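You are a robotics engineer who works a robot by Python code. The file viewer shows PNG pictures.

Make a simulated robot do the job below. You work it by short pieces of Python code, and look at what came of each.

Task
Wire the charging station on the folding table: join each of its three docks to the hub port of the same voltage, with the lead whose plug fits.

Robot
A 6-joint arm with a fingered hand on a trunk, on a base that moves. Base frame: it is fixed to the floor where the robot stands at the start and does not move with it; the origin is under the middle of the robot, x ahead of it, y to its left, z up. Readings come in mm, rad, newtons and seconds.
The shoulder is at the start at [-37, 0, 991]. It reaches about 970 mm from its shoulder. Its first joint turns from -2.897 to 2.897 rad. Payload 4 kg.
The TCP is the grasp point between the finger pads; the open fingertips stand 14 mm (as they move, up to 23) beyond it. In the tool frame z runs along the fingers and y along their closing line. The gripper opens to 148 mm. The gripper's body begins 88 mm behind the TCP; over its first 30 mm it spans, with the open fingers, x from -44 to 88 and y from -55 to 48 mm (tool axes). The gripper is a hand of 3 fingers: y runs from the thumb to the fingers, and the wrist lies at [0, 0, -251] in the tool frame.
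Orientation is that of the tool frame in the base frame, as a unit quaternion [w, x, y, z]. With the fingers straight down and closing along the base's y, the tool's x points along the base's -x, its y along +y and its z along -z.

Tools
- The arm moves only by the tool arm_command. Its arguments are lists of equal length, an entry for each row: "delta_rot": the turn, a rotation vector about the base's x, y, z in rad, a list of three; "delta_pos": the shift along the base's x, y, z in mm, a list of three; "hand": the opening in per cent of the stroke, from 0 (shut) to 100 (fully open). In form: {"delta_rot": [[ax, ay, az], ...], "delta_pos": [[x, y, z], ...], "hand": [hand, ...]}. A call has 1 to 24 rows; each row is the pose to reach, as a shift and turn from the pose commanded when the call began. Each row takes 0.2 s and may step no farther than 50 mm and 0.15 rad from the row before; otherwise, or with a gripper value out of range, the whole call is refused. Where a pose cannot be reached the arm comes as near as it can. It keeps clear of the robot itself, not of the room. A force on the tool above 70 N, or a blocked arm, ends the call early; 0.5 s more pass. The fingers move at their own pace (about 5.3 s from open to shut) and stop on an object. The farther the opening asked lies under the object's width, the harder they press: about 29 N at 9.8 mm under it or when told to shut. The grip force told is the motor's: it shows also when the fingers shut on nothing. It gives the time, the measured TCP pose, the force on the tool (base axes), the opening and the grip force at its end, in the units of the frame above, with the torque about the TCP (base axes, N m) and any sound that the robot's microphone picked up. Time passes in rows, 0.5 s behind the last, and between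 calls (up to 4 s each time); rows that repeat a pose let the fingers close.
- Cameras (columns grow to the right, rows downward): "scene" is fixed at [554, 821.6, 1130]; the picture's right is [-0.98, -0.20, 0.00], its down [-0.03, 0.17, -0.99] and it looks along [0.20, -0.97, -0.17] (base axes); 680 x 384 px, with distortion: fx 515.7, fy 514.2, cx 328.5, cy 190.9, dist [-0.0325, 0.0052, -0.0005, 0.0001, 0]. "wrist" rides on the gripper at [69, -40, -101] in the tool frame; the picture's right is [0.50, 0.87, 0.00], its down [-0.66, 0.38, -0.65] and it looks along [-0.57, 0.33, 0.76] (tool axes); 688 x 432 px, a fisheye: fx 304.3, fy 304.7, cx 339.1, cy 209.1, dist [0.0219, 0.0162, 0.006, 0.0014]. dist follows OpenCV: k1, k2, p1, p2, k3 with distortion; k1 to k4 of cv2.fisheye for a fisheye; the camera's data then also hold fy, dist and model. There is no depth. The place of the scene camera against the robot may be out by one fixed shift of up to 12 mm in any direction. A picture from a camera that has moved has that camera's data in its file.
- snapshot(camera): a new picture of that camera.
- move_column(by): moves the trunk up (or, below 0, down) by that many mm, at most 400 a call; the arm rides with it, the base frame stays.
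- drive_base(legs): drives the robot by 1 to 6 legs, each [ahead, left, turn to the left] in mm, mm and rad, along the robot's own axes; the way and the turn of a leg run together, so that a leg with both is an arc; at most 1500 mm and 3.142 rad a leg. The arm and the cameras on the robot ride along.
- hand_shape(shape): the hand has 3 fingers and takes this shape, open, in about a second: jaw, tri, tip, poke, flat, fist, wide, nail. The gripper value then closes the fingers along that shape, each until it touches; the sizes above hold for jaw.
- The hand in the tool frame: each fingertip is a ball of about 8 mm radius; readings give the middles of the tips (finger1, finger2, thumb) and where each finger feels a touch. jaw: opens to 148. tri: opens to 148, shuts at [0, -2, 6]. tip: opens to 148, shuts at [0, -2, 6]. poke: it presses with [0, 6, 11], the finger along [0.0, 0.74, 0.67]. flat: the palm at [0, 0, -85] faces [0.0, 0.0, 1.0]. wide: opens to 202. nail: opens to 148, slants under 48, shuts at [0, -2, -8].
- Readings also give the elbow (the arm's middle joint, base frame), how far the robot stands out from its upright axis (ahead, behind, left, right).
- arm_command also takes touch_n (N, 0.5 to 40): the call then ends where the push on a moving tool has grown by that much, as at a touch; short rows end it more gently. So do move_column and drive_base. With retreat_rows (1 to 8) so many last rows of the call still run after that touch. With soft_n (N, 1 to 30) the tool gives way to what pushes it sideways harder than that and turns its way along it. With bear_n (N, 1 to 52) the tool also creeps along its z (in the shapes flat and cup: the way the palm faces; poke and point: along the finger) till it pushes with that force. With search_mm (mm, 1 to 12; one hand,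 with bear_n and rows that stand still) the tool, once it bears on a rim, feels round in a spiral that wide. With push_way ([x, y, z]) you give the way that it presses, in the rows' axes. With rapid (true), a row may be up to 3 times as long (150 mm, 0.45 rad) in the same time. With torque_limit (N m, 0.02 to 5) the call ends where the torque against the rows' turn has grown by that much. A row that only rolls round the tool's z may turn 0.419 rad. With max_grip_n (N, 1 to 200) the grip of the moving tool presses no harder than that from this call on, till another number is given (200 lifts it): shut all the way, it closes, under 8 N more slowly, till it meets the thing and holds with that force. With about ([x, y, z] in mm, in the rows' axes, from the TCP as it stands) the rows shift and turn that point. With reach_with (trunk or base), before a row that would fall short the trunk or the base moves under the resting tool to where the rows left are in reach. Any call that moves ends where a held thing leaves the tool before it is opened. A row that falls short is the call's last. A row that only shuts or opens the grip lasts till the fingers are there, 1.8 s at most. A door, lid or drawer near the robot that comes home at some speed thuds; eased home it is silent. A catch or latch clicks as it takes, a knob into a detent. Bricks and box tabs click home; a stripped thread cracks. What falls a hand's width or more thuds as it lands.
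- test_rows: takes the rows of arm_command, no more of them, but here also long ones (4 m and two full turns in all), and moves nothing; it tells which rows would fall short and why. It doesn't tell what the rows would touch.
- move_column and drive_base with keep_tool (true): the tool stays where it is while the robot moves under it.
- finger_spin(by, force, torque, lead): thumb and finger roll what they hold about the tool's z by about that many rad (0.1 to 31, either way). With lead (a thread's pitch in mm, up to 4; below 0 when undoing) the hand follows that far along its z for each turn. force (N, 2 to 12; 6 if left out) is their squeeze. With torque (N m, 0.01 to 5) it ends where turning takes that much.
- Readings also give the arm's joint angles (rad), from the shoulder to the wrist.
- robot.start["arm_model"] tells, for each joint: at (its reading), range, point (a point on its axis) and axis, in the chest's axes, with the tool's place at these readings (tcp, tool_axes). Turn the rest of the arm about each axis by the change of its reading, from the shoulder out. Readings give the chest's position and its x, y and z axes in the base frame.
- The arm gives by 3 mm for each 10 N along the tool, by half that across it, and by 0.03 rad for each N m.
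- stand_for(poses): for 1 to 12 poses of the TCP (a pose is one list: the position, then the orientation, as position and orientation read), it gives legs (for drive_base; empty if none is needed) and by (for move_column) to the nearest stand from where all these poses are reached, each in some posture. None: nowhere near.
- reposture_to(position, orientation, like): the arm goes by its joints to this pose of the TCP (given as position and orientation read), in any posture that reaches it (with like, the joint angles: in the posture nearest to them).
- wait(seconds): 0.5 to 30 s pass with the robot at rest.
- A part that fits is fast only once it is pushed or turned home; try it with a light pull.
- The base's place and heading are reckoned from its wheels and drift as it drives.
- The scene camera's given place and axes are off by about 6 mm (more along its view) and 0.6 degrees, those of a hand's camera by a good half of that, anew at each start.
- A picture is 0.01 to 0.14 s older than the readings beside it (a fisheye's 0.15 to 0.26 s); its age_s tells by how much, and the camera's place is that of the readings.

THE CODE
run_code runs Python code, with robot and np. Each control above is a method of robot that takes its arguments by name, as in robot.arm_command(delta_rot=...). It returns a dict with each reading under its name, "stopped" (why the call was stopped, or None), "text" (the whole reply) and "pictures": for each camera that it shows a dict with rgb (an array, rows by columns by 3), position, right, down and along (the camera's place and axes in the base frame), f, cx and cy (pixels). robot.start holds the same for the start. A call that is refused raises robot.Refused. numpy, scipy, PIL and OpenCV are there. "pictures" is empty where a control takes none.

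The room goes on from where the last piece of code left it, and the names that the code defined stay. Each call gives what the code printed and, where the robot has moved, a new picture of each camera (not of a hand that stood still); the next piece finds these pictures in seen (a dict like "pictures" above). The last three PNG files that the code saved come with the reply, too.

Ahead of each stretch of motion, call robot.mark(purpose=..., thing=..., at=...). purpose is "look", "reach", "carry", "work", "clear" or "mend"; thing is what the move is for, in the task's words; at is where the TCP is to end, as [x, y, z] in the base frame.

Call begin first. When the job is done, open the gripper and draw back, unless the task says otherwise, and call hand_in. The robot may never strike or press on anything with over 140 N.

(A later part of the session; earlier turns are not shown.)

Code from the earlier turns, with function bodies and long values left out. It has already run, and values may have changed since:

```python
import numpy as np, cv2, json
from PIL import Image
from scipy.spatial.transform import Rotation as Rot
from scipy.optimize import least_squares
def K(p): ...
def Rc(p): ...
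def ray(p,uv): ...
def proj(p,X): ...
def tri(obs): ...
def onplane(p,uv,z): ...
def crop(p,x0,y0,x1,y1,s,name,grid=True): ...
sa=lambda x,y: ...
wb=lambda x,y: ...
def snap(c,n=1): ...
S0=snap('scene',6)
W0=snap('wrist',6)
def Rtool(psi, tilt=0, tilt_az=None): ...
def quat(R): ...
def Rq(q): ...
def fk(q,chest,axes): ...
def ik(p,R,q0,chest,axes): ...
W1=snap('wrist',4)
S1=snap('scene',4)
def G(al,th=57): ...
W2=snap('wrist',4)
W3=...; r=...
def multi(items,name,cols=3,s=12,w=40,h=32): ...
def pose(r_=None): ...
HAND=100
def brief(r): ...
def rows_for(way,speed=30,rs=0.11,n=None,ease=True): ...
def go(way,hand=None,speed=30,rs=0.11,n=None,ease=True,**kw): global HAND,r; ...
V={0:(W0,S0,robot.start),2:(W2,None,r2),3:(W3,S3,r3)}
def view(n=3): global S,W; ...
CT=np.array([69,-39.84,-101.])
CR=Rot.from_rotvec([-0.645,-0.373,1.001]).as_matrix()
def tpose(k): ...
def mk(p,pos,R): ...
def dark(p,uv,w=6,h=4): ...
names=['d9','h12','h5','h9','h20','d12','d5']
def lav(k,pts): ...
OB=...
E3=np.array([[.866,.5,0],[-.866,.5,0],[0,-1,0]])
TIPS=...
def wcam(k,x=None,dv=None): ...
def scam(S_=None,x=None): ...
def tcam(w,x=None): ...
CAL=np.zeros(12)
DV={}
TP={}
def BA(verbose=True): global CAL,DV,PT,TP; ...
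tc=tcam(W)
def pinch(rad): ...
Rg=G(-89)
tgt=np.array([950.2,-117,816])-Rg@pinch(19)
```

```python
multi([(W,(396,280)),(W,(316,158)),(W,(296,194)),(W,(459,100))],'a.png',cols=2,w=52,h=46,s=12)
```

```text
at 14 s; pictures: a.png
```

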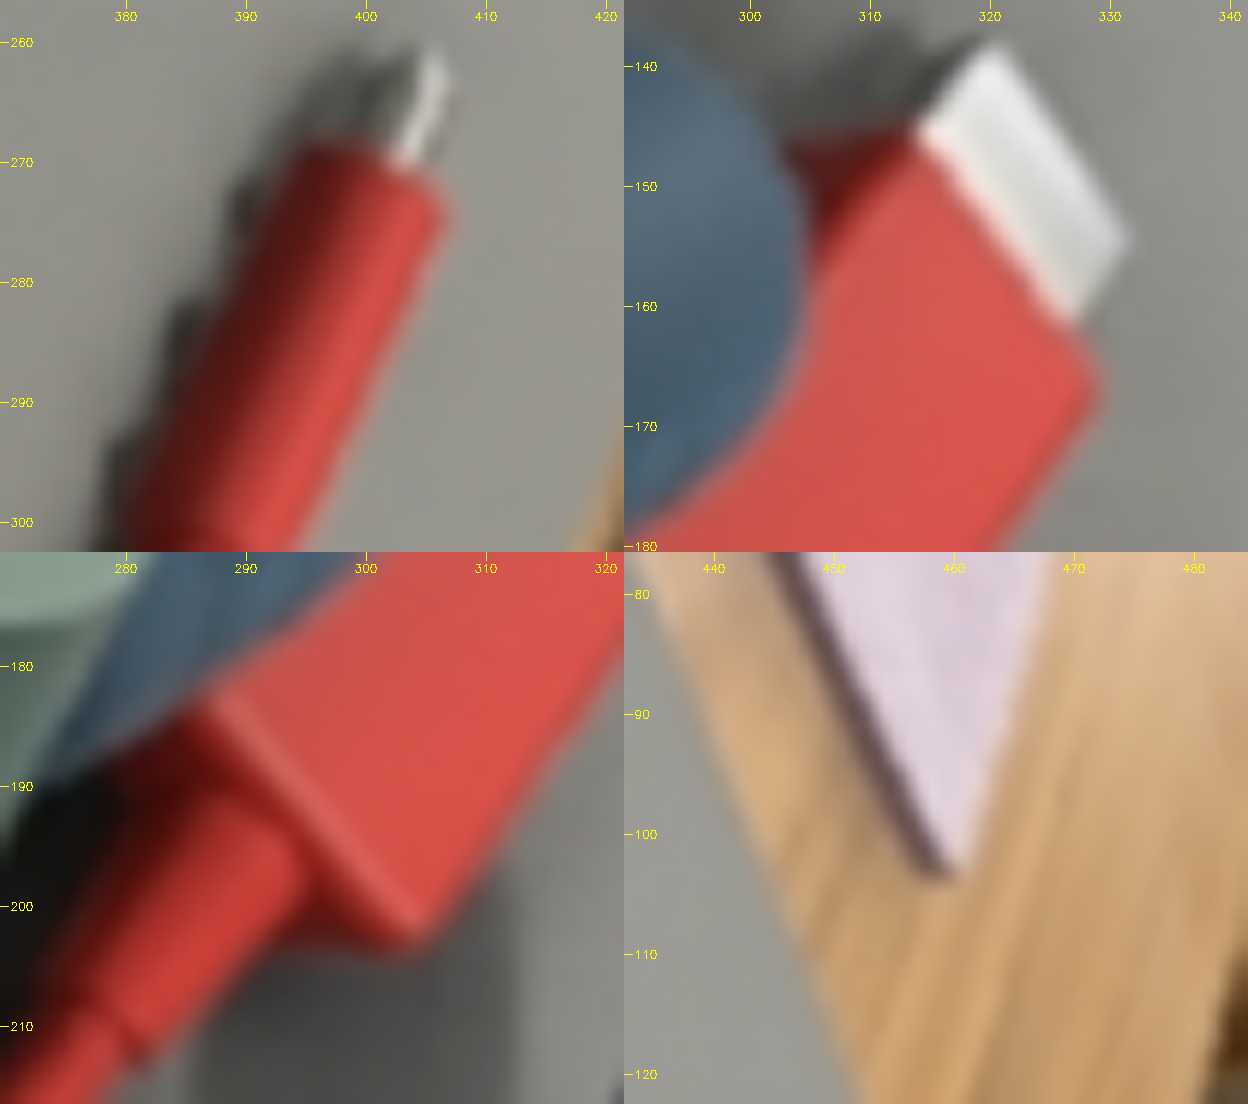

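```python
OB+=[(5,'cl',(460.7,103.3),.8),(5,'rA1',(287,181.7),1.),(5,'rA2',(314,145.5),.8),(5,'rA3',(330,166.7),.7),(5,'rA4',(304.5,203.8),.7)]
BA()
def stframe():
    global SF,SL,AZ
    SL=PT['d9']-PT['d5'];SL[2]=0;SL/=np.linalg.norm(SL);SF=np.array([SL[1],-SL[0],0]);AZ=np.degrees(np.arctan2(SF[1],SF[0]))
stframe();UP=np.array([0,0,1.]);print(AZ)
for k,n,uv,s in OB:
    if n in names and k in ('s',1):
        c=scam() if k=='s' else wcam(k)
        out=[]
        for gam in (1,2.2):
            g=(c['rgb'].astype(float).mean(2)/255)**gam;u,v=np.round(uv).astype(int);w_,h_=(3,4) if k=='s' else (6,3)
            a=g[v-h_:v+h_+1,u-w_:u+w_+1];bg=np.median(np.r_[a[0],a[-1],a[:,0],a[:,-1]])
            J=np.array([proj(c,PT[n]+SL)-proj(c,PT[n]),proj(c,PT[n]+UP)-proj(c,PT[n])])
            A=((bg-a)/bg).sum()/abs(np.linalg.det(J));out+=[A,2*np.sqrt(max(A,0)/np.pi)]
        print(k,n,np.array(out))
```

```text
cal [-2.24  2.91  2.41] [-0.19 -0.18  0.13] [-16.51 -11.09  -0.42] [-0.59  0.44  0.79] rms 0.7076547161582737
  out 3 rA3 [-1.79 -0.04]
tips [ 0.14 -0.   -0.21  0.48 -0.26  0.36 -0.98  1.75 -0.37 -0.45  0.37  0.95]
cl [ 831.02 -377.14  802.02]
d12 [1021.21 -142.01  852.69]
d5 [1025.16 -229.32  852.71]
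d9 [1008.77  132.88  852.68]
h12 [1012.16   57.18  852.69]
h20 [1017.8   -66.96  852.69]
h5 [1014.09   15.62  852.7 ]
h9 [1015.92  -25.63  852.7 ]
mc [ 778.53 -321.32  808.92]
rA1 [ 956.38 -108.72  820.14]
rA2 [ 956.81 -134.89  820.21]
rA3 [ 941.05 -135.39  820.07]
rA4 [ 940.24 -108.89  819.47]
sb [1028.32 -273.19  817.51]
{1: array([-0.38,  0.19,  0.07]), 2: array([ 0.22,  0.04, -0.02]), 3: array([ 0.35,  1.16, -1.46]), 4: array([-0.54, -0.7 ,  0.51]), 5: array([ 0.3 , -0.37,  0.23])}
2.5912293574362053
s d9 [31.47  6.33 45.09  7.58]
1 d9 [30.05  6.19 54.1   8.3 ]
s h12 [65.13  9.11 89.36 10.67]
1 h12 [60.72  8.79 99.11 11.23]
s h5 [65.35  9.12 92.11 10.83]
1 h5 [57.97  8.59 93.17 10.89]
s h9 [67.1   9.24 94.66 10.98]
1 h9 [58.08  8.6  93.56 10.91]
s h20 [62.98  8.95 90.83 10.75]
1 h20 [56.69  8.5  89.12 10.65]
s d12 [14.59  4.31 27.17  5.88]
1 d12 [17.17  4.68 31.78  6.36]
s d5 [33.04  6.49 60.22  8.76]
1 d5 [32.02  6.38 55.88  8.44]
at 14 s; pictures: none, as the robot has not moved
```

```python
Rg=G(-88.7)
tgt=np.array([948.6,-114.5,817])-Rg@pinch(18.7)
go([(tgt+[0,0,7],Rg)],hand=19,speed=8)
go([(tgt+[0,0,-4],Rg)],speed=1.5,ease=False,touch_n=3)
view(); crop(W,220,90,460,270,5,'c.png')
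```

```text
time: 15.0 | position: [948.5, -114.4, 835.3] | orientation: [0.41, 0.766, -0.43, 0.245] | wrist_force: [0.7, -0.1, 0.2] | torque: [0.02, -0.03, 0.01] | grip_width: 26.9 | gripper_force: 0.0 | fingertips: [[18.9, 10.6, 5.6], [-19.1, 10.7, 6.4], [-1.3, -21.2, 5.8]] | joint angles: [-0.143, 0.887, 0.0, 1.531, 1.988, -1.175, 0.442] | joints allow a turn about the tool's z of: [2.443, -3.316]
time: 16.5 | position: [949.0, -114.2, 834.1] | orientation: [0.409, 0.768, -0.427, 0.246] | wrist_force: [-0.3, 0.9, 0.1] | torque: [-0.01, -0.04, 0.0] | grip_width: 27.9 | gripper_force: 0.1 | fingertips: [[18.9, 10.6, 5.6], [-19.1, 10.7, 6.4], [-1.3, -21.2, 5.8]] | touch: [-, -, [-5.1, -22.9, 14.9]] | joint angles: [-0.143, 0.89, 0.0, 1.527, 1.986, -1.176, 0.438] | joints allow a turn about the tool's z of: [2.443, -3.316] | stopped in row 5: the force on the tool changed by as much as was asked; the commanded pose now lies on the row's line, as far along as the tool got
view 6
at 16 s; pictures: scene, wrist, c.png
```

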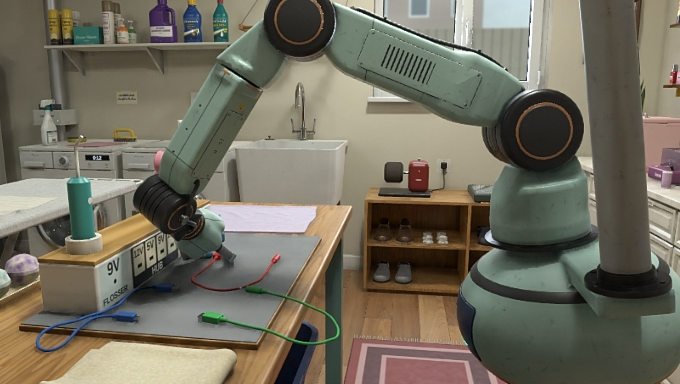

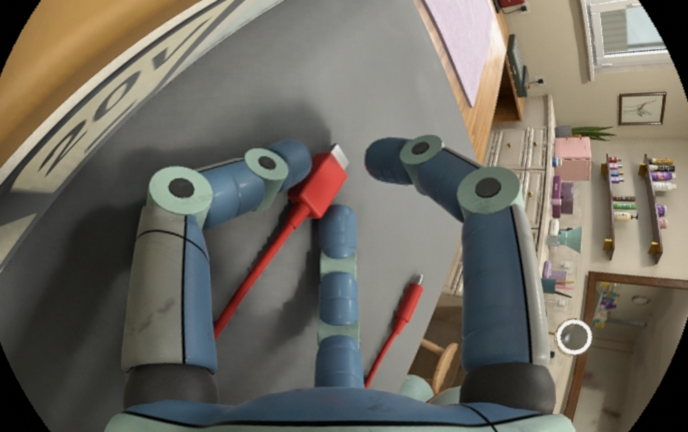

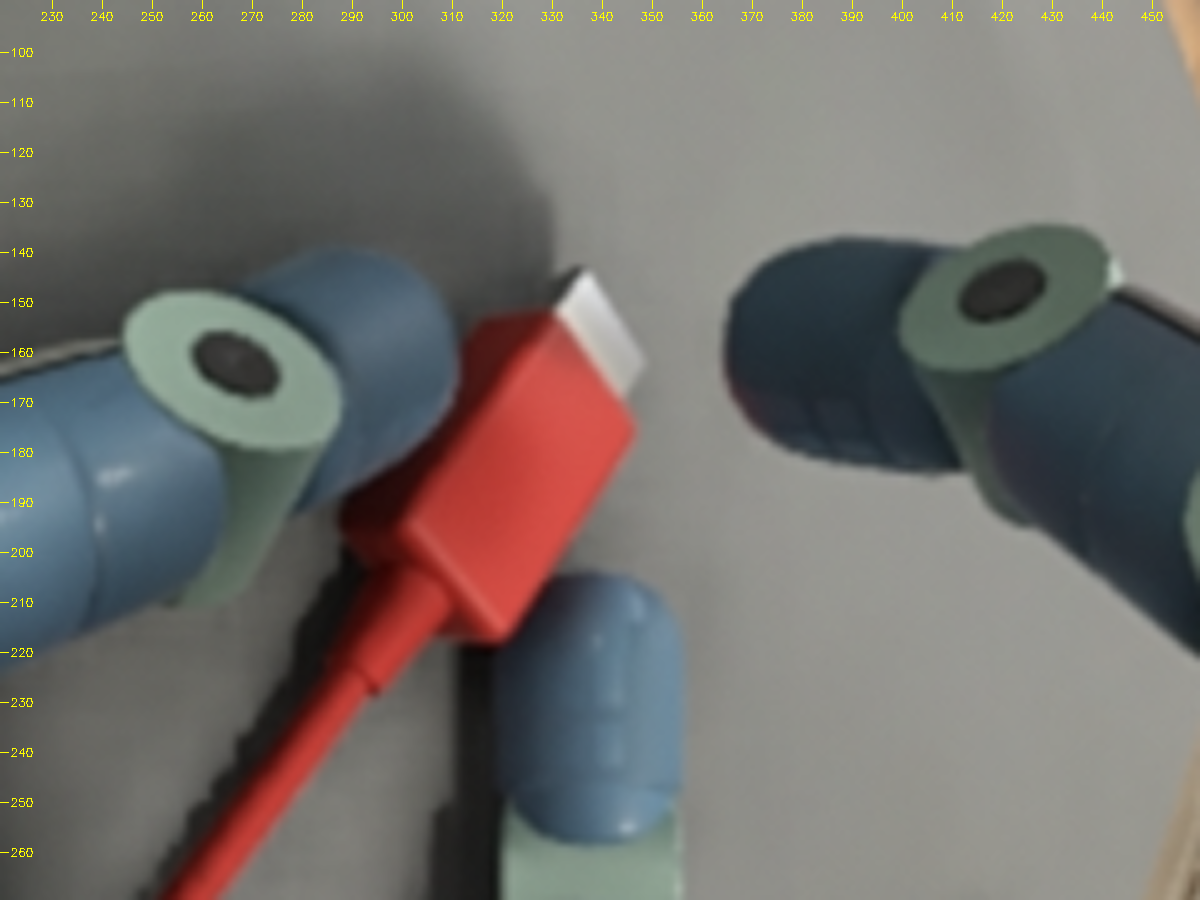

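```python
from scipy.spatial import ConvexHull
from scipy.ndimage import map_coordinates
def score(p,col):
    a=p['rgb'].astype(float);R_,G_,B_=a[...,0],a[...,1],a[...,2];s=a.sum(2)+25
    if col=='r': return (R_-np.maximum(G_,B_))/s/0.36
    if col=='g': return (G_-np.maximum(R_,B_))/s/0.22
    return ((B_-R_)*.5+(B_-G_))/s/0.33
def contour(p,col,c,rad=70,th=.5):
    s=score(p,col);H,Wd=s.shape;x0=int(max(0,c[0]-rad));y0=int(max(0,c[1]-rad))
    a=cv2.resize(s[y0:int(c[1]+rad),x0:int(c[0]+rad)],None,fx=4,fy=4,interpolation=cv2.INTER_CUBIC)
    cs,_=cv2.findContours((a>th).astype(np.uint8),cv2.RETR_EXTERNAL,cv2.CHAIN_APPROX_NONE)
    q=np.vstack([c_[::4,0] for c_ in cs if len(c_)>20]).astype(float)
    return (q+.5)/4-.5+[x0,y0]
def sd(q,poly):
    e=ConvexHull(poly).equations;return (q@e[:,:2].T+e[:,2]).max(1)
sph=np.array([[x,y,z] for x in(-1,0,1) for y in(-1,0,1) for z in(-1,0,1) if (x,y,z)!=(0,0,0)],float);sph/=np.linalg.norm(sph,axis=1)[:,None]
ang=np.linspace(0,2*np.pi,24,endpoint=False)
ring=lambda x,rr:np.c_[np.full(24,x),rr*np.cos(ang),rr*np.sin(ang)]
def box(x0,x1,w,h): return np.array([[x,y,z] for x in(x0,x1) for y in(-w/2,w/2) for z in(-h/2,h/2)],float)
# plug frame: origin at the middle of the body's front face, x out along the pin
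def parts(D):
    L,w,h=D['L'],D['w'],D['h'];e=0.9
    if D['round']: b=np.vstack([ring(0,w/2-e),ring(-e,w/2),ring(-L+e,w/2),ring(-L,w/2-e)])
    else: b=(box(-L+e,-e,w-2*e,h-2*e)[:,None]+e*sph).reshape(-1,3)
    return [b,np.vstack([ring(-L,D['r0']),ring(-L-D['sl'],D['r1'])])]
def Rp(y,p,ro): return Rot.from_euler('ZYX',[y,-p,ro],degrees=True).as_matrix()
def plugres(c,q,x,D):
    R=Rp(*x[3:6]);return np.min([sd(q,proj(c,x[:3]+P_@R.T)) for P_ in parts(D)],0)
def fingers_mask(k,q):
    c=tcam(V[k][0]);m=np.zeros(len(q),bool)
    for i in (0,2):
        t=np.array(V[k][2]['fingertips'][i]);rr=t@E3[i]
        ch_=[t,E3[i]*(rr+(15 if i==0 else 10))+[0,0,-13],E3[i]*(42+.45*rr)+[0,0,-42],E3[i]*35+[0,0,-88]]
        for a,b in zip(ch_,ch_[1:]): m|=sd(q,proj(c,np.vstack([a+10*sph,b+10*sph])))<1.5
    return m
def fitplug(ks,col,D,x0,prior=None,free=(),gates=(8,4,2,1.5)):
    x=np.r_[x0,[D[f] for f in free]].astype(float)
    cs=[scam(V[k[1]][1]) if isinstance(k,tuple) else wcam(k) for k in ks]
    qs=[contour(c,col,proj(c,x[:3]-15*Rp(*x[3:6])[:,0])) for c in cs]
    qs=[q if isinstance(k,tuple) or 'fingertips' not in V[k][2] else q[~fingers_mask(k,q)] for k,q in zip(ks,qs)]
    DD=lambda x:{**D,**dict(zip(free,x[6:]))}
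    for g in gates:
        sel=[]
        for c,q in zip(cs,qs):
            a,b=proj(c,x[:3]+np.outer([0,-DD(x)['L']-D['sl']+1],Rp(*x[3:6])[:,0]))
            sel.append(q[(np.abs(plugres(c,q,x,DD(x)))<g)&((q-b)@(a-b)>0)])
        f=lambda x:np.concatenate([plugres(c,q,x,DD(x)) for c,q in zip(cs,sel)]+([np.array(prior(x))] if prior else []))
        s=least_squares(f,x,loss='soft_l1',f_scale=.7,diff_step=None);x=s.x
    print('fit',x,'n',[len(q) for q in sel],'rms %.2f'%np.sqrt(np.mean(s.fun**2)));return x[:6],DD(x)
def overlay(c,x,D,ctr=None,w=130,h=130,s=6,extra=()):
    R=Rp(*x[3:6]);ctr=proj(c,x[:3]-8*R[:,0]) if ctr is None else ctr
    H,Wd=c['rgb'].shape[:2];x0=int(np.clip(ctr[0]-w/2,0,Wd-w));y0=int(np.clip(ctr[1]-h/2,0,H-h))
    a=crop(c,x0,y0,x0+w,y0+h,s,'/tmp/t.jpg');T=lambda uv:np.round(((uv-[x0,y0]+.5)*s)*16).astype(np.int32)
    pl=lambda uv,colr,cl=True:cv2.polylines(a,[T(uv)],cl,colr,1,cv2.LINE_AA,4)
    m=np.vstack([ring(0,D['mw']/2),ring(D['ml'],D['mw']/2)]) if D['round'] else box(0,D['ml'],D['mw'],D['mh'])
    for P_ in parts(D)+[m]:
        uv=proj(c,x[:3]+P_@R.T);pl(uv[ConvexHull(uv).vertices],(0,255,255))
    pl(proj(c,x[:3]+(m[24:] if D['round'] else m[[4,5,7,6]])@R.T),(255,255,0))
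    for e in extra: pl(proj(c,e),(255,0,255))
    return a
def save(name,*ims):
    h=max(i.shape[0] for i in ims);Image.fromarray(np.hstack([np.pad(i,((0,h-i.shape[0]),(0,0),(0,0))) for i in ims])).save(name)
DA=dict(round=False,L=26,w=16,h=11,sl=9,r0=3.7,r1=2.5,ml=9,mw=12,mh=4.5)
x0=np.array([949,-134,817,-88.7,0,0])
lev=lambda x:[x[4]*5,x[5]*5]
xa,D1=fitplug([3,4,5,6],'r',DA,x0,lev,free=('L','w','h','r0','r1'))
xb,D2=fitplug([6],'r',D1,xa,lambda x:lev(x)+[(x[2]-x[8]/2-812.7)*10],free=('L','w','h','r0','r1'))
save('a.png',overlay(wcam(6),xb,D2),overlay(wcam(5),xb,D2))
save('b.png',overlay(wcam(4),xb,D2,w=80,h=60),overlay(wcam(3),xb,D2,w=80,h=60),overlay(wcam(1),xb,D2,w=80,h=60))
p,R=tpose(6);print(p+np.array(r['fingertips'])@R.T)
```

```text
fit [ 948.7  -132.9   817.56  -88.35   -0.04    0.     26.98   16.17    9.81    4.47    2.86] n [66, 103, 28, 113] rms 0.50
fit [ 949.4  -131.91  818.09  -87.44    0.     -0.     26.35   16.36   10.77    4.44    2.82] n [128] rms 0.58
[[ 949.64 -130.79  848.63]
 [ 930.06 -114.16  820.61]
 [ 966.55 -112.23  820.54]]
at 16 s; pictures: a.png, b.png
```

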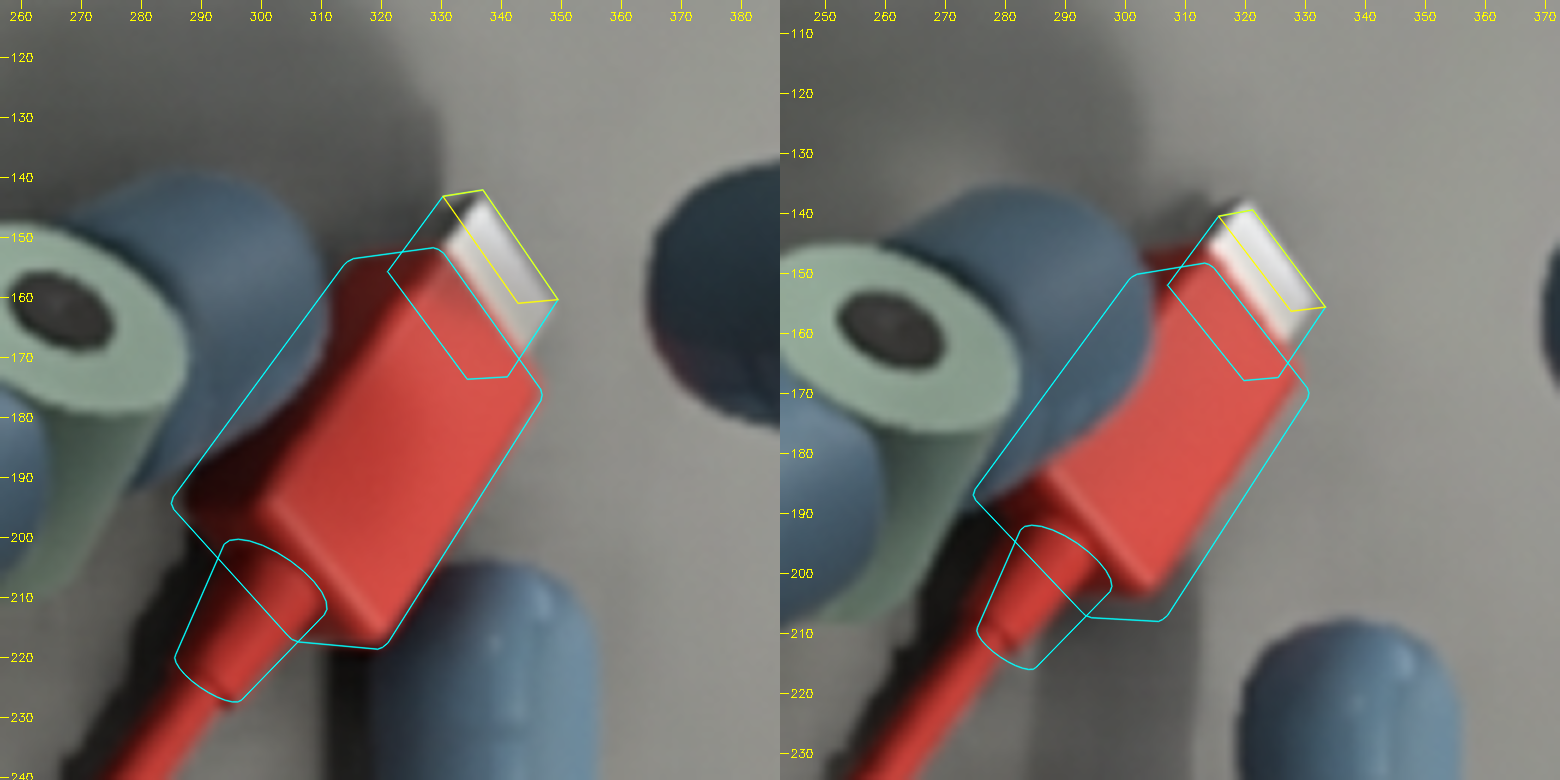

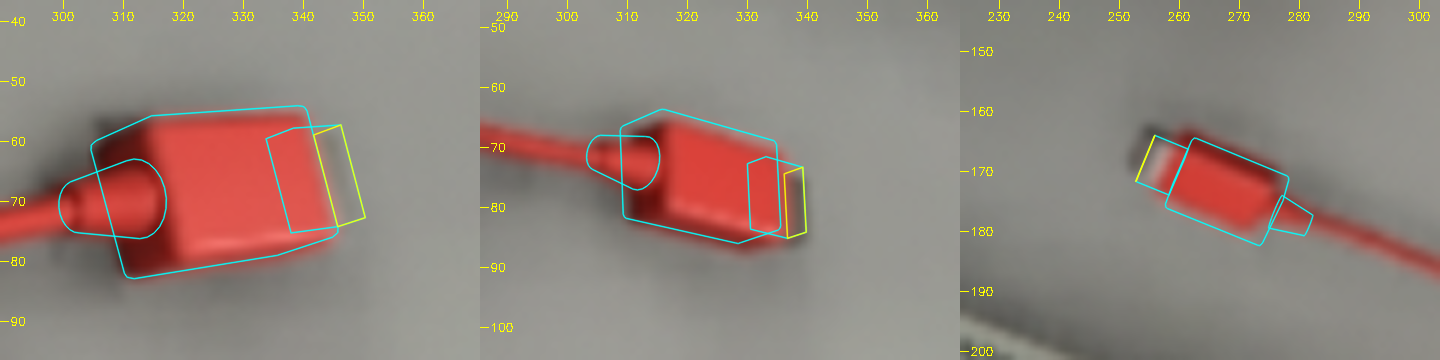

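```python
DA=dict(round=False,L=26.2,w=16.2,h=10.2,sl=9,r0=4.2,r1=2.8,ml=9,mw=12,mh=4.5)
def rel(dps,hands=None,drs=None,**kw):
    global r,HAND
    hands=[HAND]*len(dps) if hands is None else hands;HAND=hands[-1]
    r=robot.arm_command(delta_pos=[list(map(float,d)) for d in dps],delta_rot=[list(map(float,d)) for d in (drs if drs is not None else [[0,0,0]]*len(dps))],hand=list(map(float,hands)),**kw);brief(r);return r
rel([[0.5,2.5,-.3],[0.5,2.5,-1.8],[0.5,2.5,-1.9],[0.5,2.5,-1.9]],[19,0,0,0])
k=view(); crop(W,220,90,460,270,5,'c.png')
p,R=tpose(k);print(p+np.array(r['fingertips'])@R.T)
```

```text
time: 17.7 | position: [948.4, -112.8, 832.1] | orientation: [0.41, 0.767, -0.428, 0.245] | wrist_force: [-0.3, -1.3, -0.2] | torque: [0.05, 0.06, 0.03] | grip_width: 14.1 | gripper_force: 15.2 | fingertips: [[5.7, 3.6, 6.4], [-14.7, 9.2, 6.3], [0.3, -18.3, 5.7]] | touch: [-, [-11.8, 2.6, 5.4], [-4.0, -11.5, 6.4]] | joint angles: [-0.145, 0.894, 0.0, 1.524, 1.99, -1.178, 0.438] | joints allow a turn about the tool's z of: [2.443, -3.316]
view 7
[[ 948.28 -121.84  834.39]
 [ 932.99 -114.13  821.96]
 [ 964.27 -112.3   821.63]]
at 18 s; pictures: scene, wrist, c.png
```

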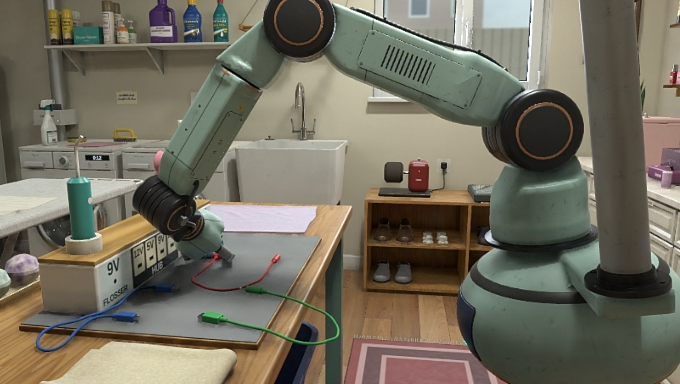

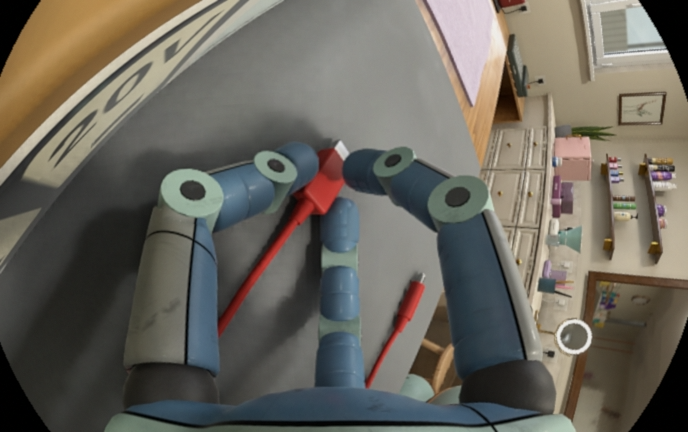

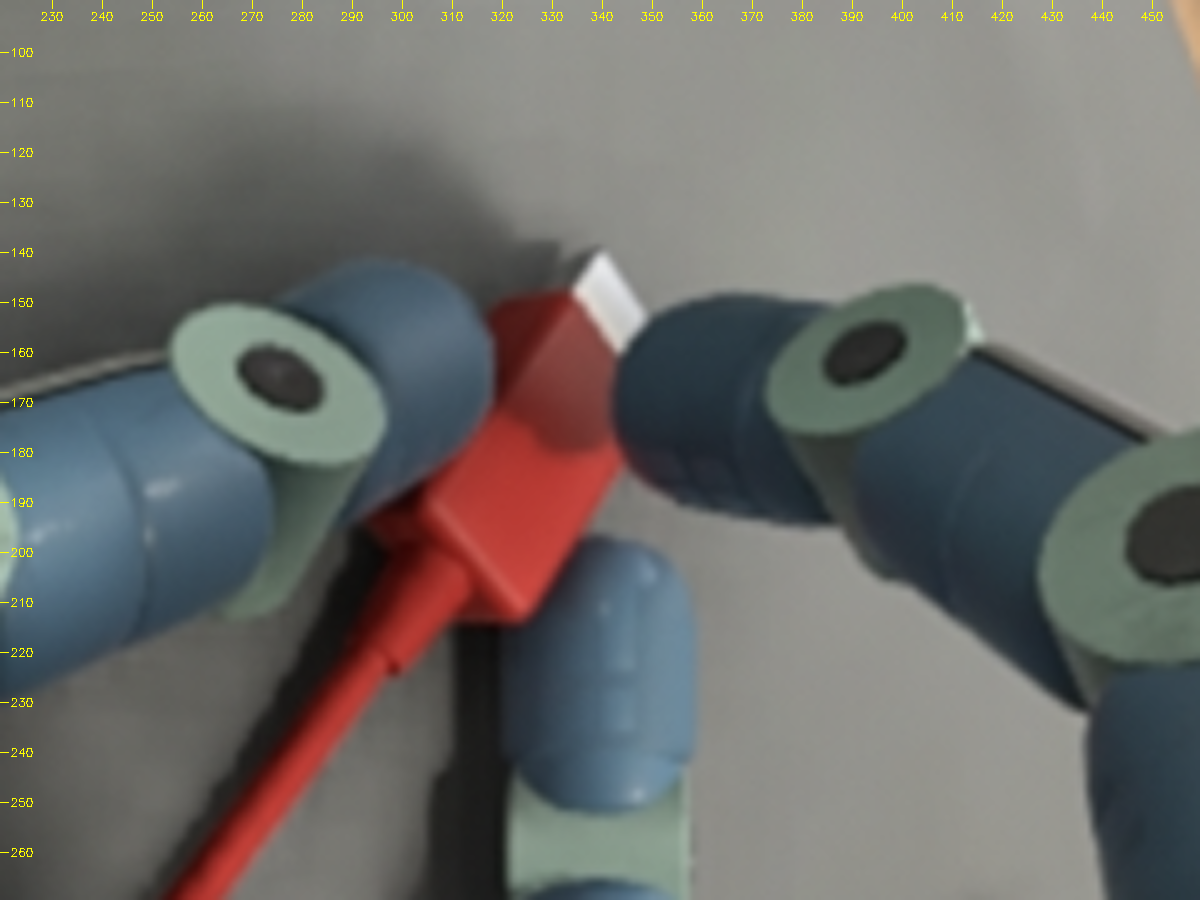

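```python
def tipmid(k):
    p,R=tpose(k);c=wcam(k);R=Rc(c)@Rc(tcam(V[k][0])).T;p=c['position']-R@(CT+CAL[:3]);return p,R
def held(k,col,D,rad=17.8,back=20,x0=None,wroll=.5):
    p,R=tipmid(k);lat=R@(E3[2]-E3[1]);lat/=np.linalg.norm(lat);m=p+R@pinch(rad)
    yaw=np.degrees(np.arctan2(-lat[0],lat[1]))
    if x0 is None: x0=np.r_[m+Rp(yaw,0,0)@[back,0,-3],yaw,0,0]
    pr=lambda x:[(Rp(*x[3:6]).T@(m-x[:3]))[1]*20,x[5]*(10 if D['round'] else wroll),(x[3]-yaw)*.2,x[4]*.05]
    x,_=fitplug([k],col,D,x0,pr)
    print('pinch in plug frame',Rp(*x[3:]).T@(m-x[:3]),'hand yaw %.1f'%yaw);return x
def aim(k,x,pos,Rw):
    p,R=tipmid(k);dR=Rw@Rp(*x[3:]).T;return pos+dR@(p-x[:3]),dR@R
x=held(7,'r',DA)
goal=aim(7,x,PT['h9']+[0,0,3]-SF*24,Rp(AZ,x[4],x[5]));print(goal[0])
robot.mark(purpose='carry',thing='red lead, hub plug to the 9V hub port',at=goal[0].tolist())
p,R=pose()
go([(p+[0,0,20],R),goal],speed=10,rs=.1)
k=view();x=held(k,'r',DA);save('a.png',overlay(wcam(k),x,DA,w=200,h=170,extra=[PT['h9']+box(0,0,12.5,5)[[4,5,7,6]]@Rp(AZ,0,0).T]))
```

```text
fit [ 949.62 -131.82  819.78  -85.52    4.35   -2.66] n [86] rms 0.46
pinch in plug frame [-18.67  -0.01   3.12] hand yaw -88.3
[972.9  -27.43 868.12]
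time: 18.6 | position: [947.6, -112.5, 849.8] | orientation: [0.411, 0.767, -0.429, 0.244] | wrist_force: [-0.8, -1.1, -0.4] | torque: [0.04, -0.01, 0.01] | grip_width: 0.0 | gripper_force: 11.6 | fingertips: [[-11.0, -5.9, -3.8], [-3.8, 5.5, 4.8], [0.1, -8.6, 5.5]] | joint angles: [-0.147, 0.859, 0.0, 1.539, 1.997, -1.185, 0.421] | joints allow a turn about the tool's z of: [2.443, -3.316] | stopped in row 3: the held thing left the tool; the commanded pose is now the measured one
view 8
fit [ 949.13 -132.45  835.26  -88.36    0.      0.  ] n [0] rms 0.00
pinch in plug frame [-20.   0.   3.] hand yaw -88.4
at 19 s; pictures: scene, wrist, a.png
```

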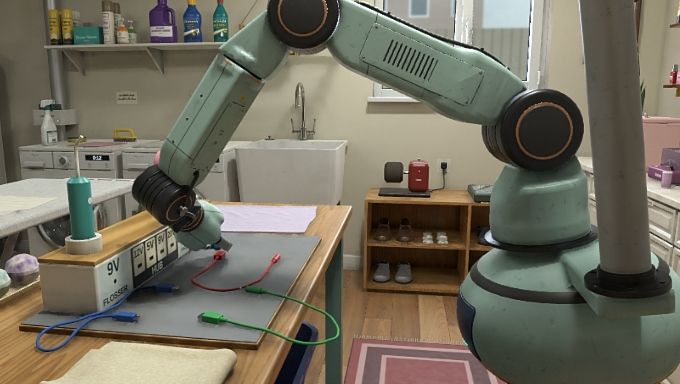

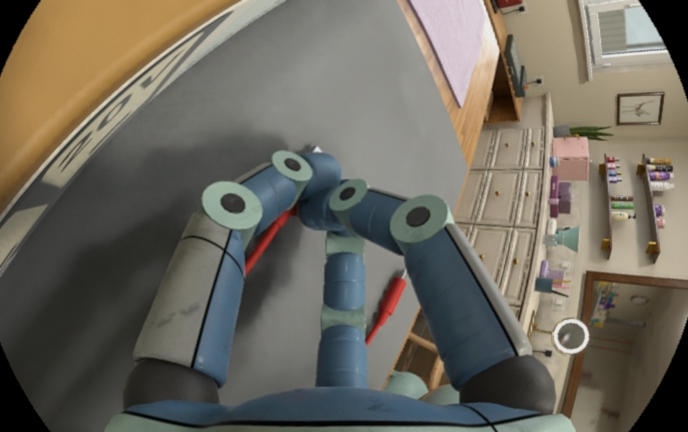

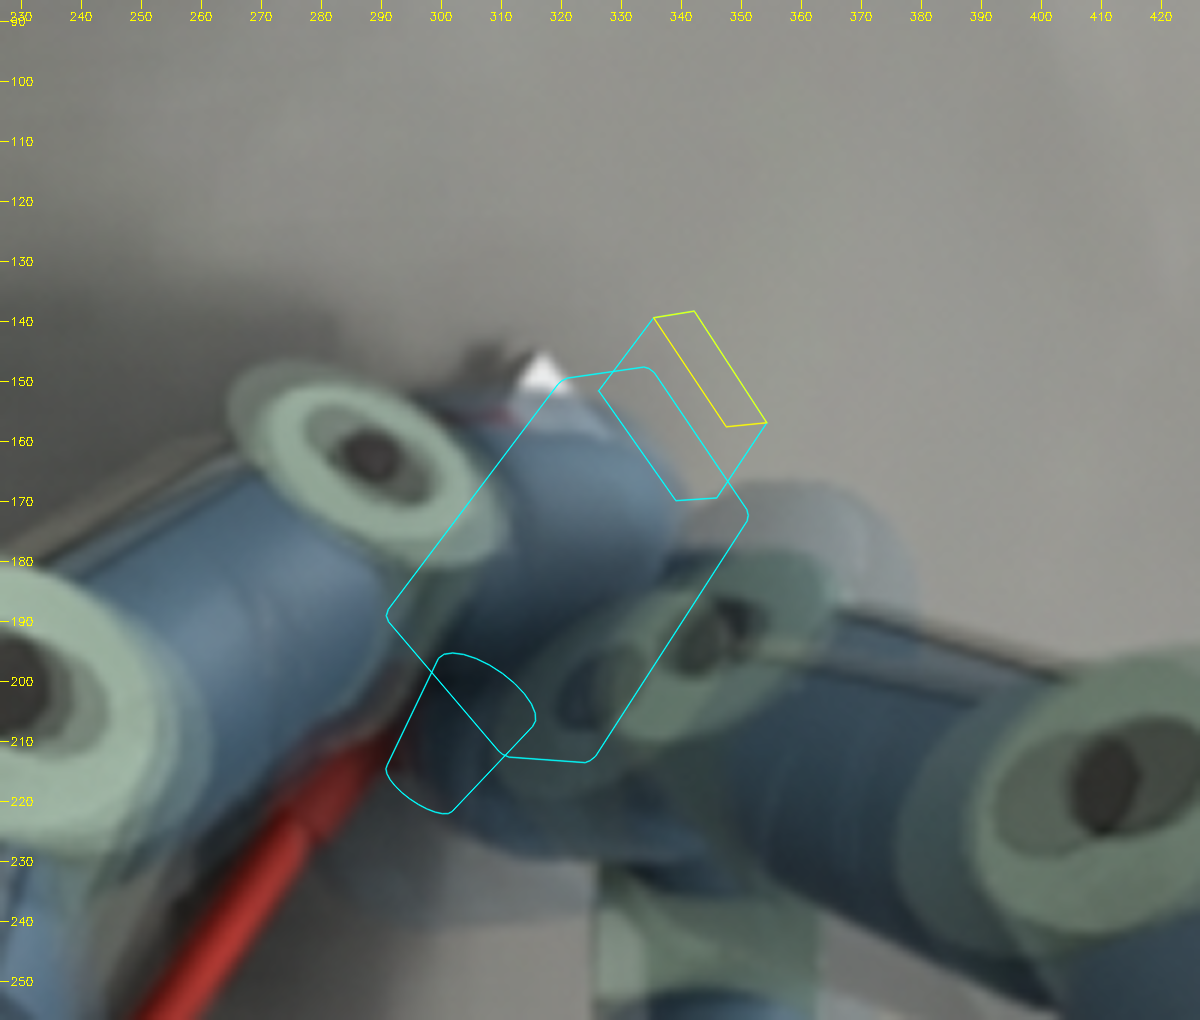

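```python
robot.mark(purpose='mend',thing='red lead, hub plug',at=[949,-112,833])
rel([[0,0,0]]*2,[19,19])
k=view(1);crop(W,220,90,460,270,5,'c.png')
```

```text
time: 20.1 | position: [947.6, -112.5, 849.7] | orientation: [0.41, 0.768, -0.427, 0.245] | wrist_force: [0.4, -0.4, -0.8] | mean force: [-0.08, -0.08, -0.18] | torque: [0.0, -0.04, -0.04] | grip_width: 28.4 | gripper_force: 0.2 | fingertips: [[18.8, 10.6, 5.6], [-19.0, 11.4, 5.9], [0.4, -22.4, 5.9]] | joint angles: [-0.147, 0.859, 0.0, 1.539, 1.997, -1.187, 0.419] | joints allow a turn about the tool's z of: [2.443, -3.316]
view 9
at 20 s; pictures: scene, wrist, c.png
```

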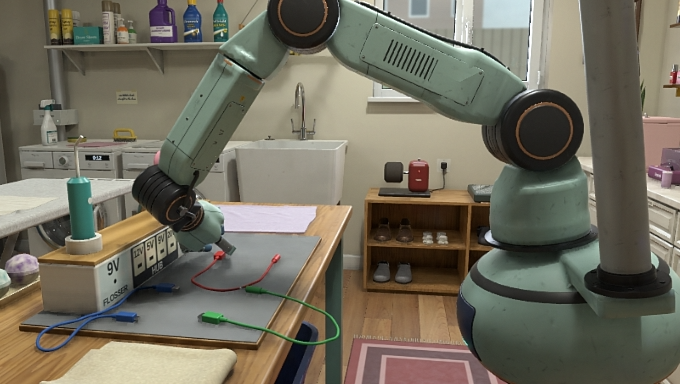

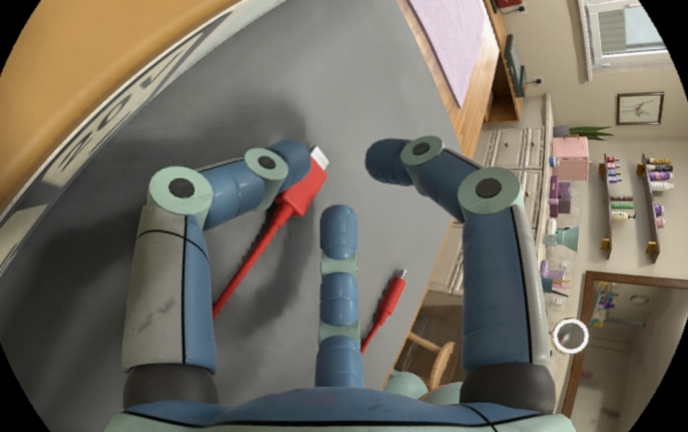

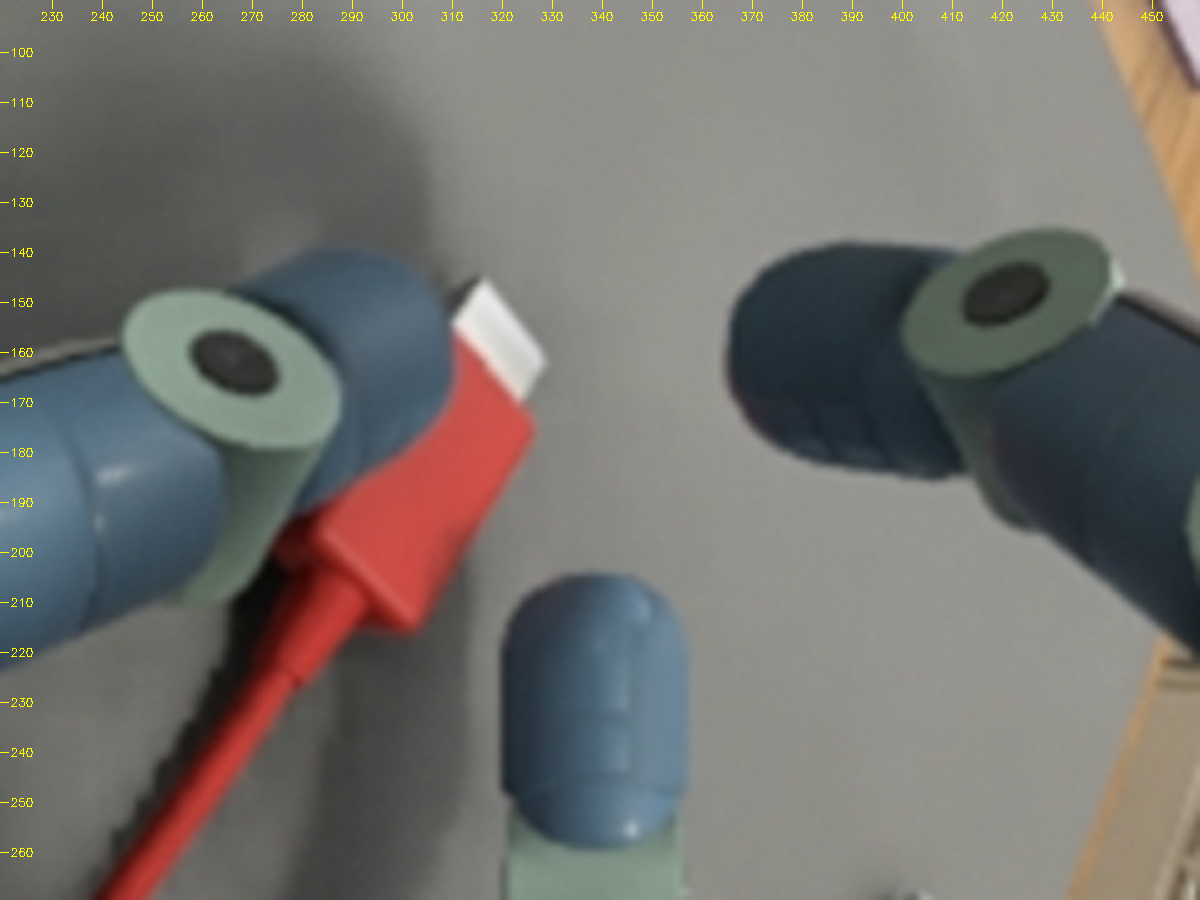

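```python
ZM=812.7
def onmat(ks,col,D,x0,**kw): return fitplug(ks,col,D,np.array(x0,float),lambda x:[x[4]*2,x[5]*5,(x[2]-D['h']/2-ZM)*10],**kw)[0]
x=onmat([9],'r',DA,xb)
Rg=G(x[3]);tgt=x[:3]+Rp(x[3],0,0)@[-20.5,0,0];tgt[2]=ZM+8;tgt=tgt-Rg@pinch(18.5);print(tgt)
go([(tgt+[0,0,2],Rg)],speed=8)
rel([[0,0,-1.5]]+[[0,0,-2.3]]*5,[7]*6)
k=view(1);crop(W,220,90,460,270,5,'c.png')
```

```text
fit [ 948.27 -131.44  817.85  -84.06    0.09   -0.01] n [91] rms 0.55
[ 946.15 -111.05  831.73]
time: 21.1 | position: [947.2, -111.3, 832.7] | orientation: [0.403, 0.78, -0.402, 0.259] | wrist_force: [0.9, -0.4, 1.6] | torque: [0.01, 0.01, 0.01] | grip_width: 28.5 | gripper_force: 0.0 | fingertips: [[18.8, 10.6, 5.6], [-19.0, 11.4, 5.9], [0.4, -22.4, 5.9]] | touch: [-, -, [-4.7, -23.7, 15.2]] | joint angles: [-0.152, 0.869, 0.0, 1.588, 1.925, -1.138, 0.464] | joints allow a turn about the tool's z of: [2.443, -3.491]
time: 22.8 | position: [948.6, -110.3, 830.5] | orientation: [0.403, 0.781, -0.402, 0.258] | wrist_force: [-0.3, 0.3, -0.4] | mean force: [0.18, -0.04, 0.43] | torque: [0.01, -0.01, 0.0] | grip_width: 16.2 | gripper_force: 12.8 | fingertips: [[1.1, 0.2, -1.2], [-11.4, 11.2, 4.7], [-1.0, -14.1, 4.9]] | touch: [[-4.1, 2.4, 7.1], [-9.9, 6.7, 5.4], [-1.1, -9.2, 5.0]] | joint angles: [-0.152, 0.874, 0.0, 1.583, 1.925, -1.136, 0.464] | joints allow a turn about the tool's z of: [2.443, -3.491]
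view 10
at 23 s; pictures: scene, wrist, c.png
```

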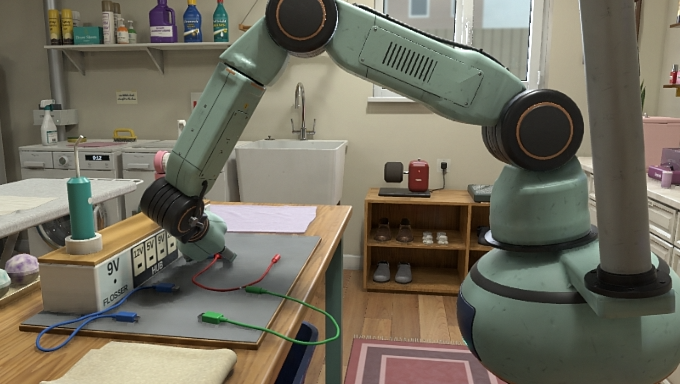

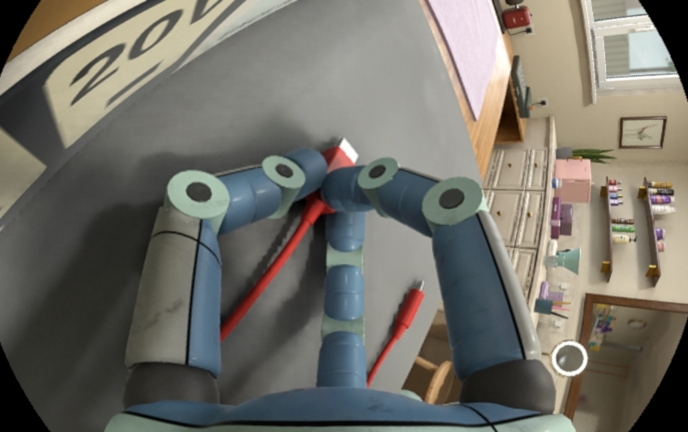

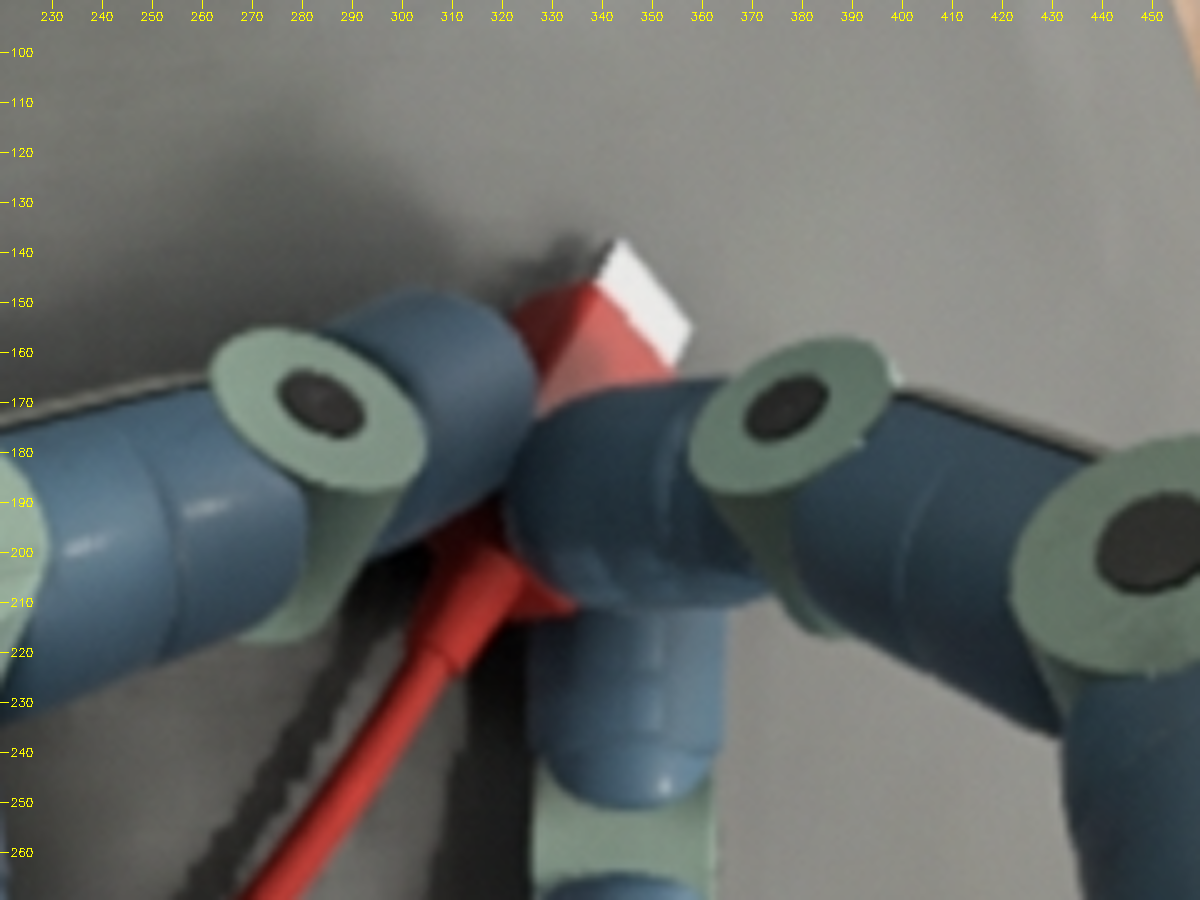

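```python
r=robot.wait(seconds=.5);brief(r)
k=view(1)
def fingers_mask(k,q):
    c=tcam(V[k][0]);m=np.zeros(len(q),bool)
    for i in (0,2):
        t=np.array(V[k][2]['fingertips'][i]);rr=t@E3[i]
        ch_=[t,t+E3[i]*(17 if i==0 else 10)+[0,0,-16 if i==0 else -21],E3[i]*(34+.7*rr)+[0,0,-42],E3[i]*35+[0,0,-88]]
        for a,b in zip(ch_,ch_[1:]): m|=sd(q,proj(c,np.vstack([a+10*sph,b+10*sph])))<2
    return m
def held(k,col,D,back=20,x0=None,wroll=.1,wlat=5):
    p,R=tipmid(k);lat=R@(E3[2]-E3[1]);lat/=np.linalg.norm(lat);ft=p+np.array(V[k][2]['fingertips'])@R.T;m=ft[1:].mean(0)
    yaw=np.degrees(np.arctan2(-lat[0],lat[1]))
    if x0 is None: x0=np.r_[m+Rp(yaw,0,0)@[back,0,-3],yaw,0,0]
    pr=lambda x:[(Rp(*x[3:6]).T@(m-x[:3]))[1]*wlat,x[5]*(10 if D['round'] else wroll),(x[3]-yaw)*.1,x[4]*.05]
    x,_=fitplug([k],col,D,x0,pr)
    print('tips in plug frame',((ft-x[:3])@Rp(*x[3:])).round(1).tolist(),'hand yaw %.1f'%yaw);return x
x=held(10,'r',DA);x=held(k,'r',DA);save('a.png',overlay(wcam(k),x,DA,w=200,h=170))
```

```text
time: 23.3 | position: [948.7, -110.3, 830.5] | orientation: [0.403, 0.781, -0.402, 0.258] | wrist_force: [0.5, -0.5, 0.4] | mean force: [0.12, -0.29, 0.11] | torque: [-0.01, 0.01, 0.0] | grip_width: 15.9 | gripper_force: 7.9 | fingertips: [[1.0, 0.6, -1.7], [-12.2, 10.0, 4.1], [-0.5, -15.1, 4.5]] | touch: [-, [-9.6, 5.2, 4.7], [-2.0, -10.0, 5.0]] | joint angles: [-0.152, 0.874, 0.0, 1.583, 1.925, -1.136, 0.464]
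view 11
fit [ 950.94 -130.9   820.33  -78.36    0.85   -4.78] n [59] rms 0.73
tips in plug frame [[-20.3, 1.2, 12.0], [-20.1, -14.0, 3.1], [-19.0, 13.3, 2.1]] hand yaw -84.5
fit [ 951.23 -130.49  820.81  -80.54    1.46   -4.77] n [60] rms 0.68
tips in plug frame [[-20.3, -0.2, 12.0], [-20.3, -14.3, 2.0], [-19.4, 13.4, 2.0]] hand yaw -84.5
at 23 s; pictures: scene, wrist, a.png
```

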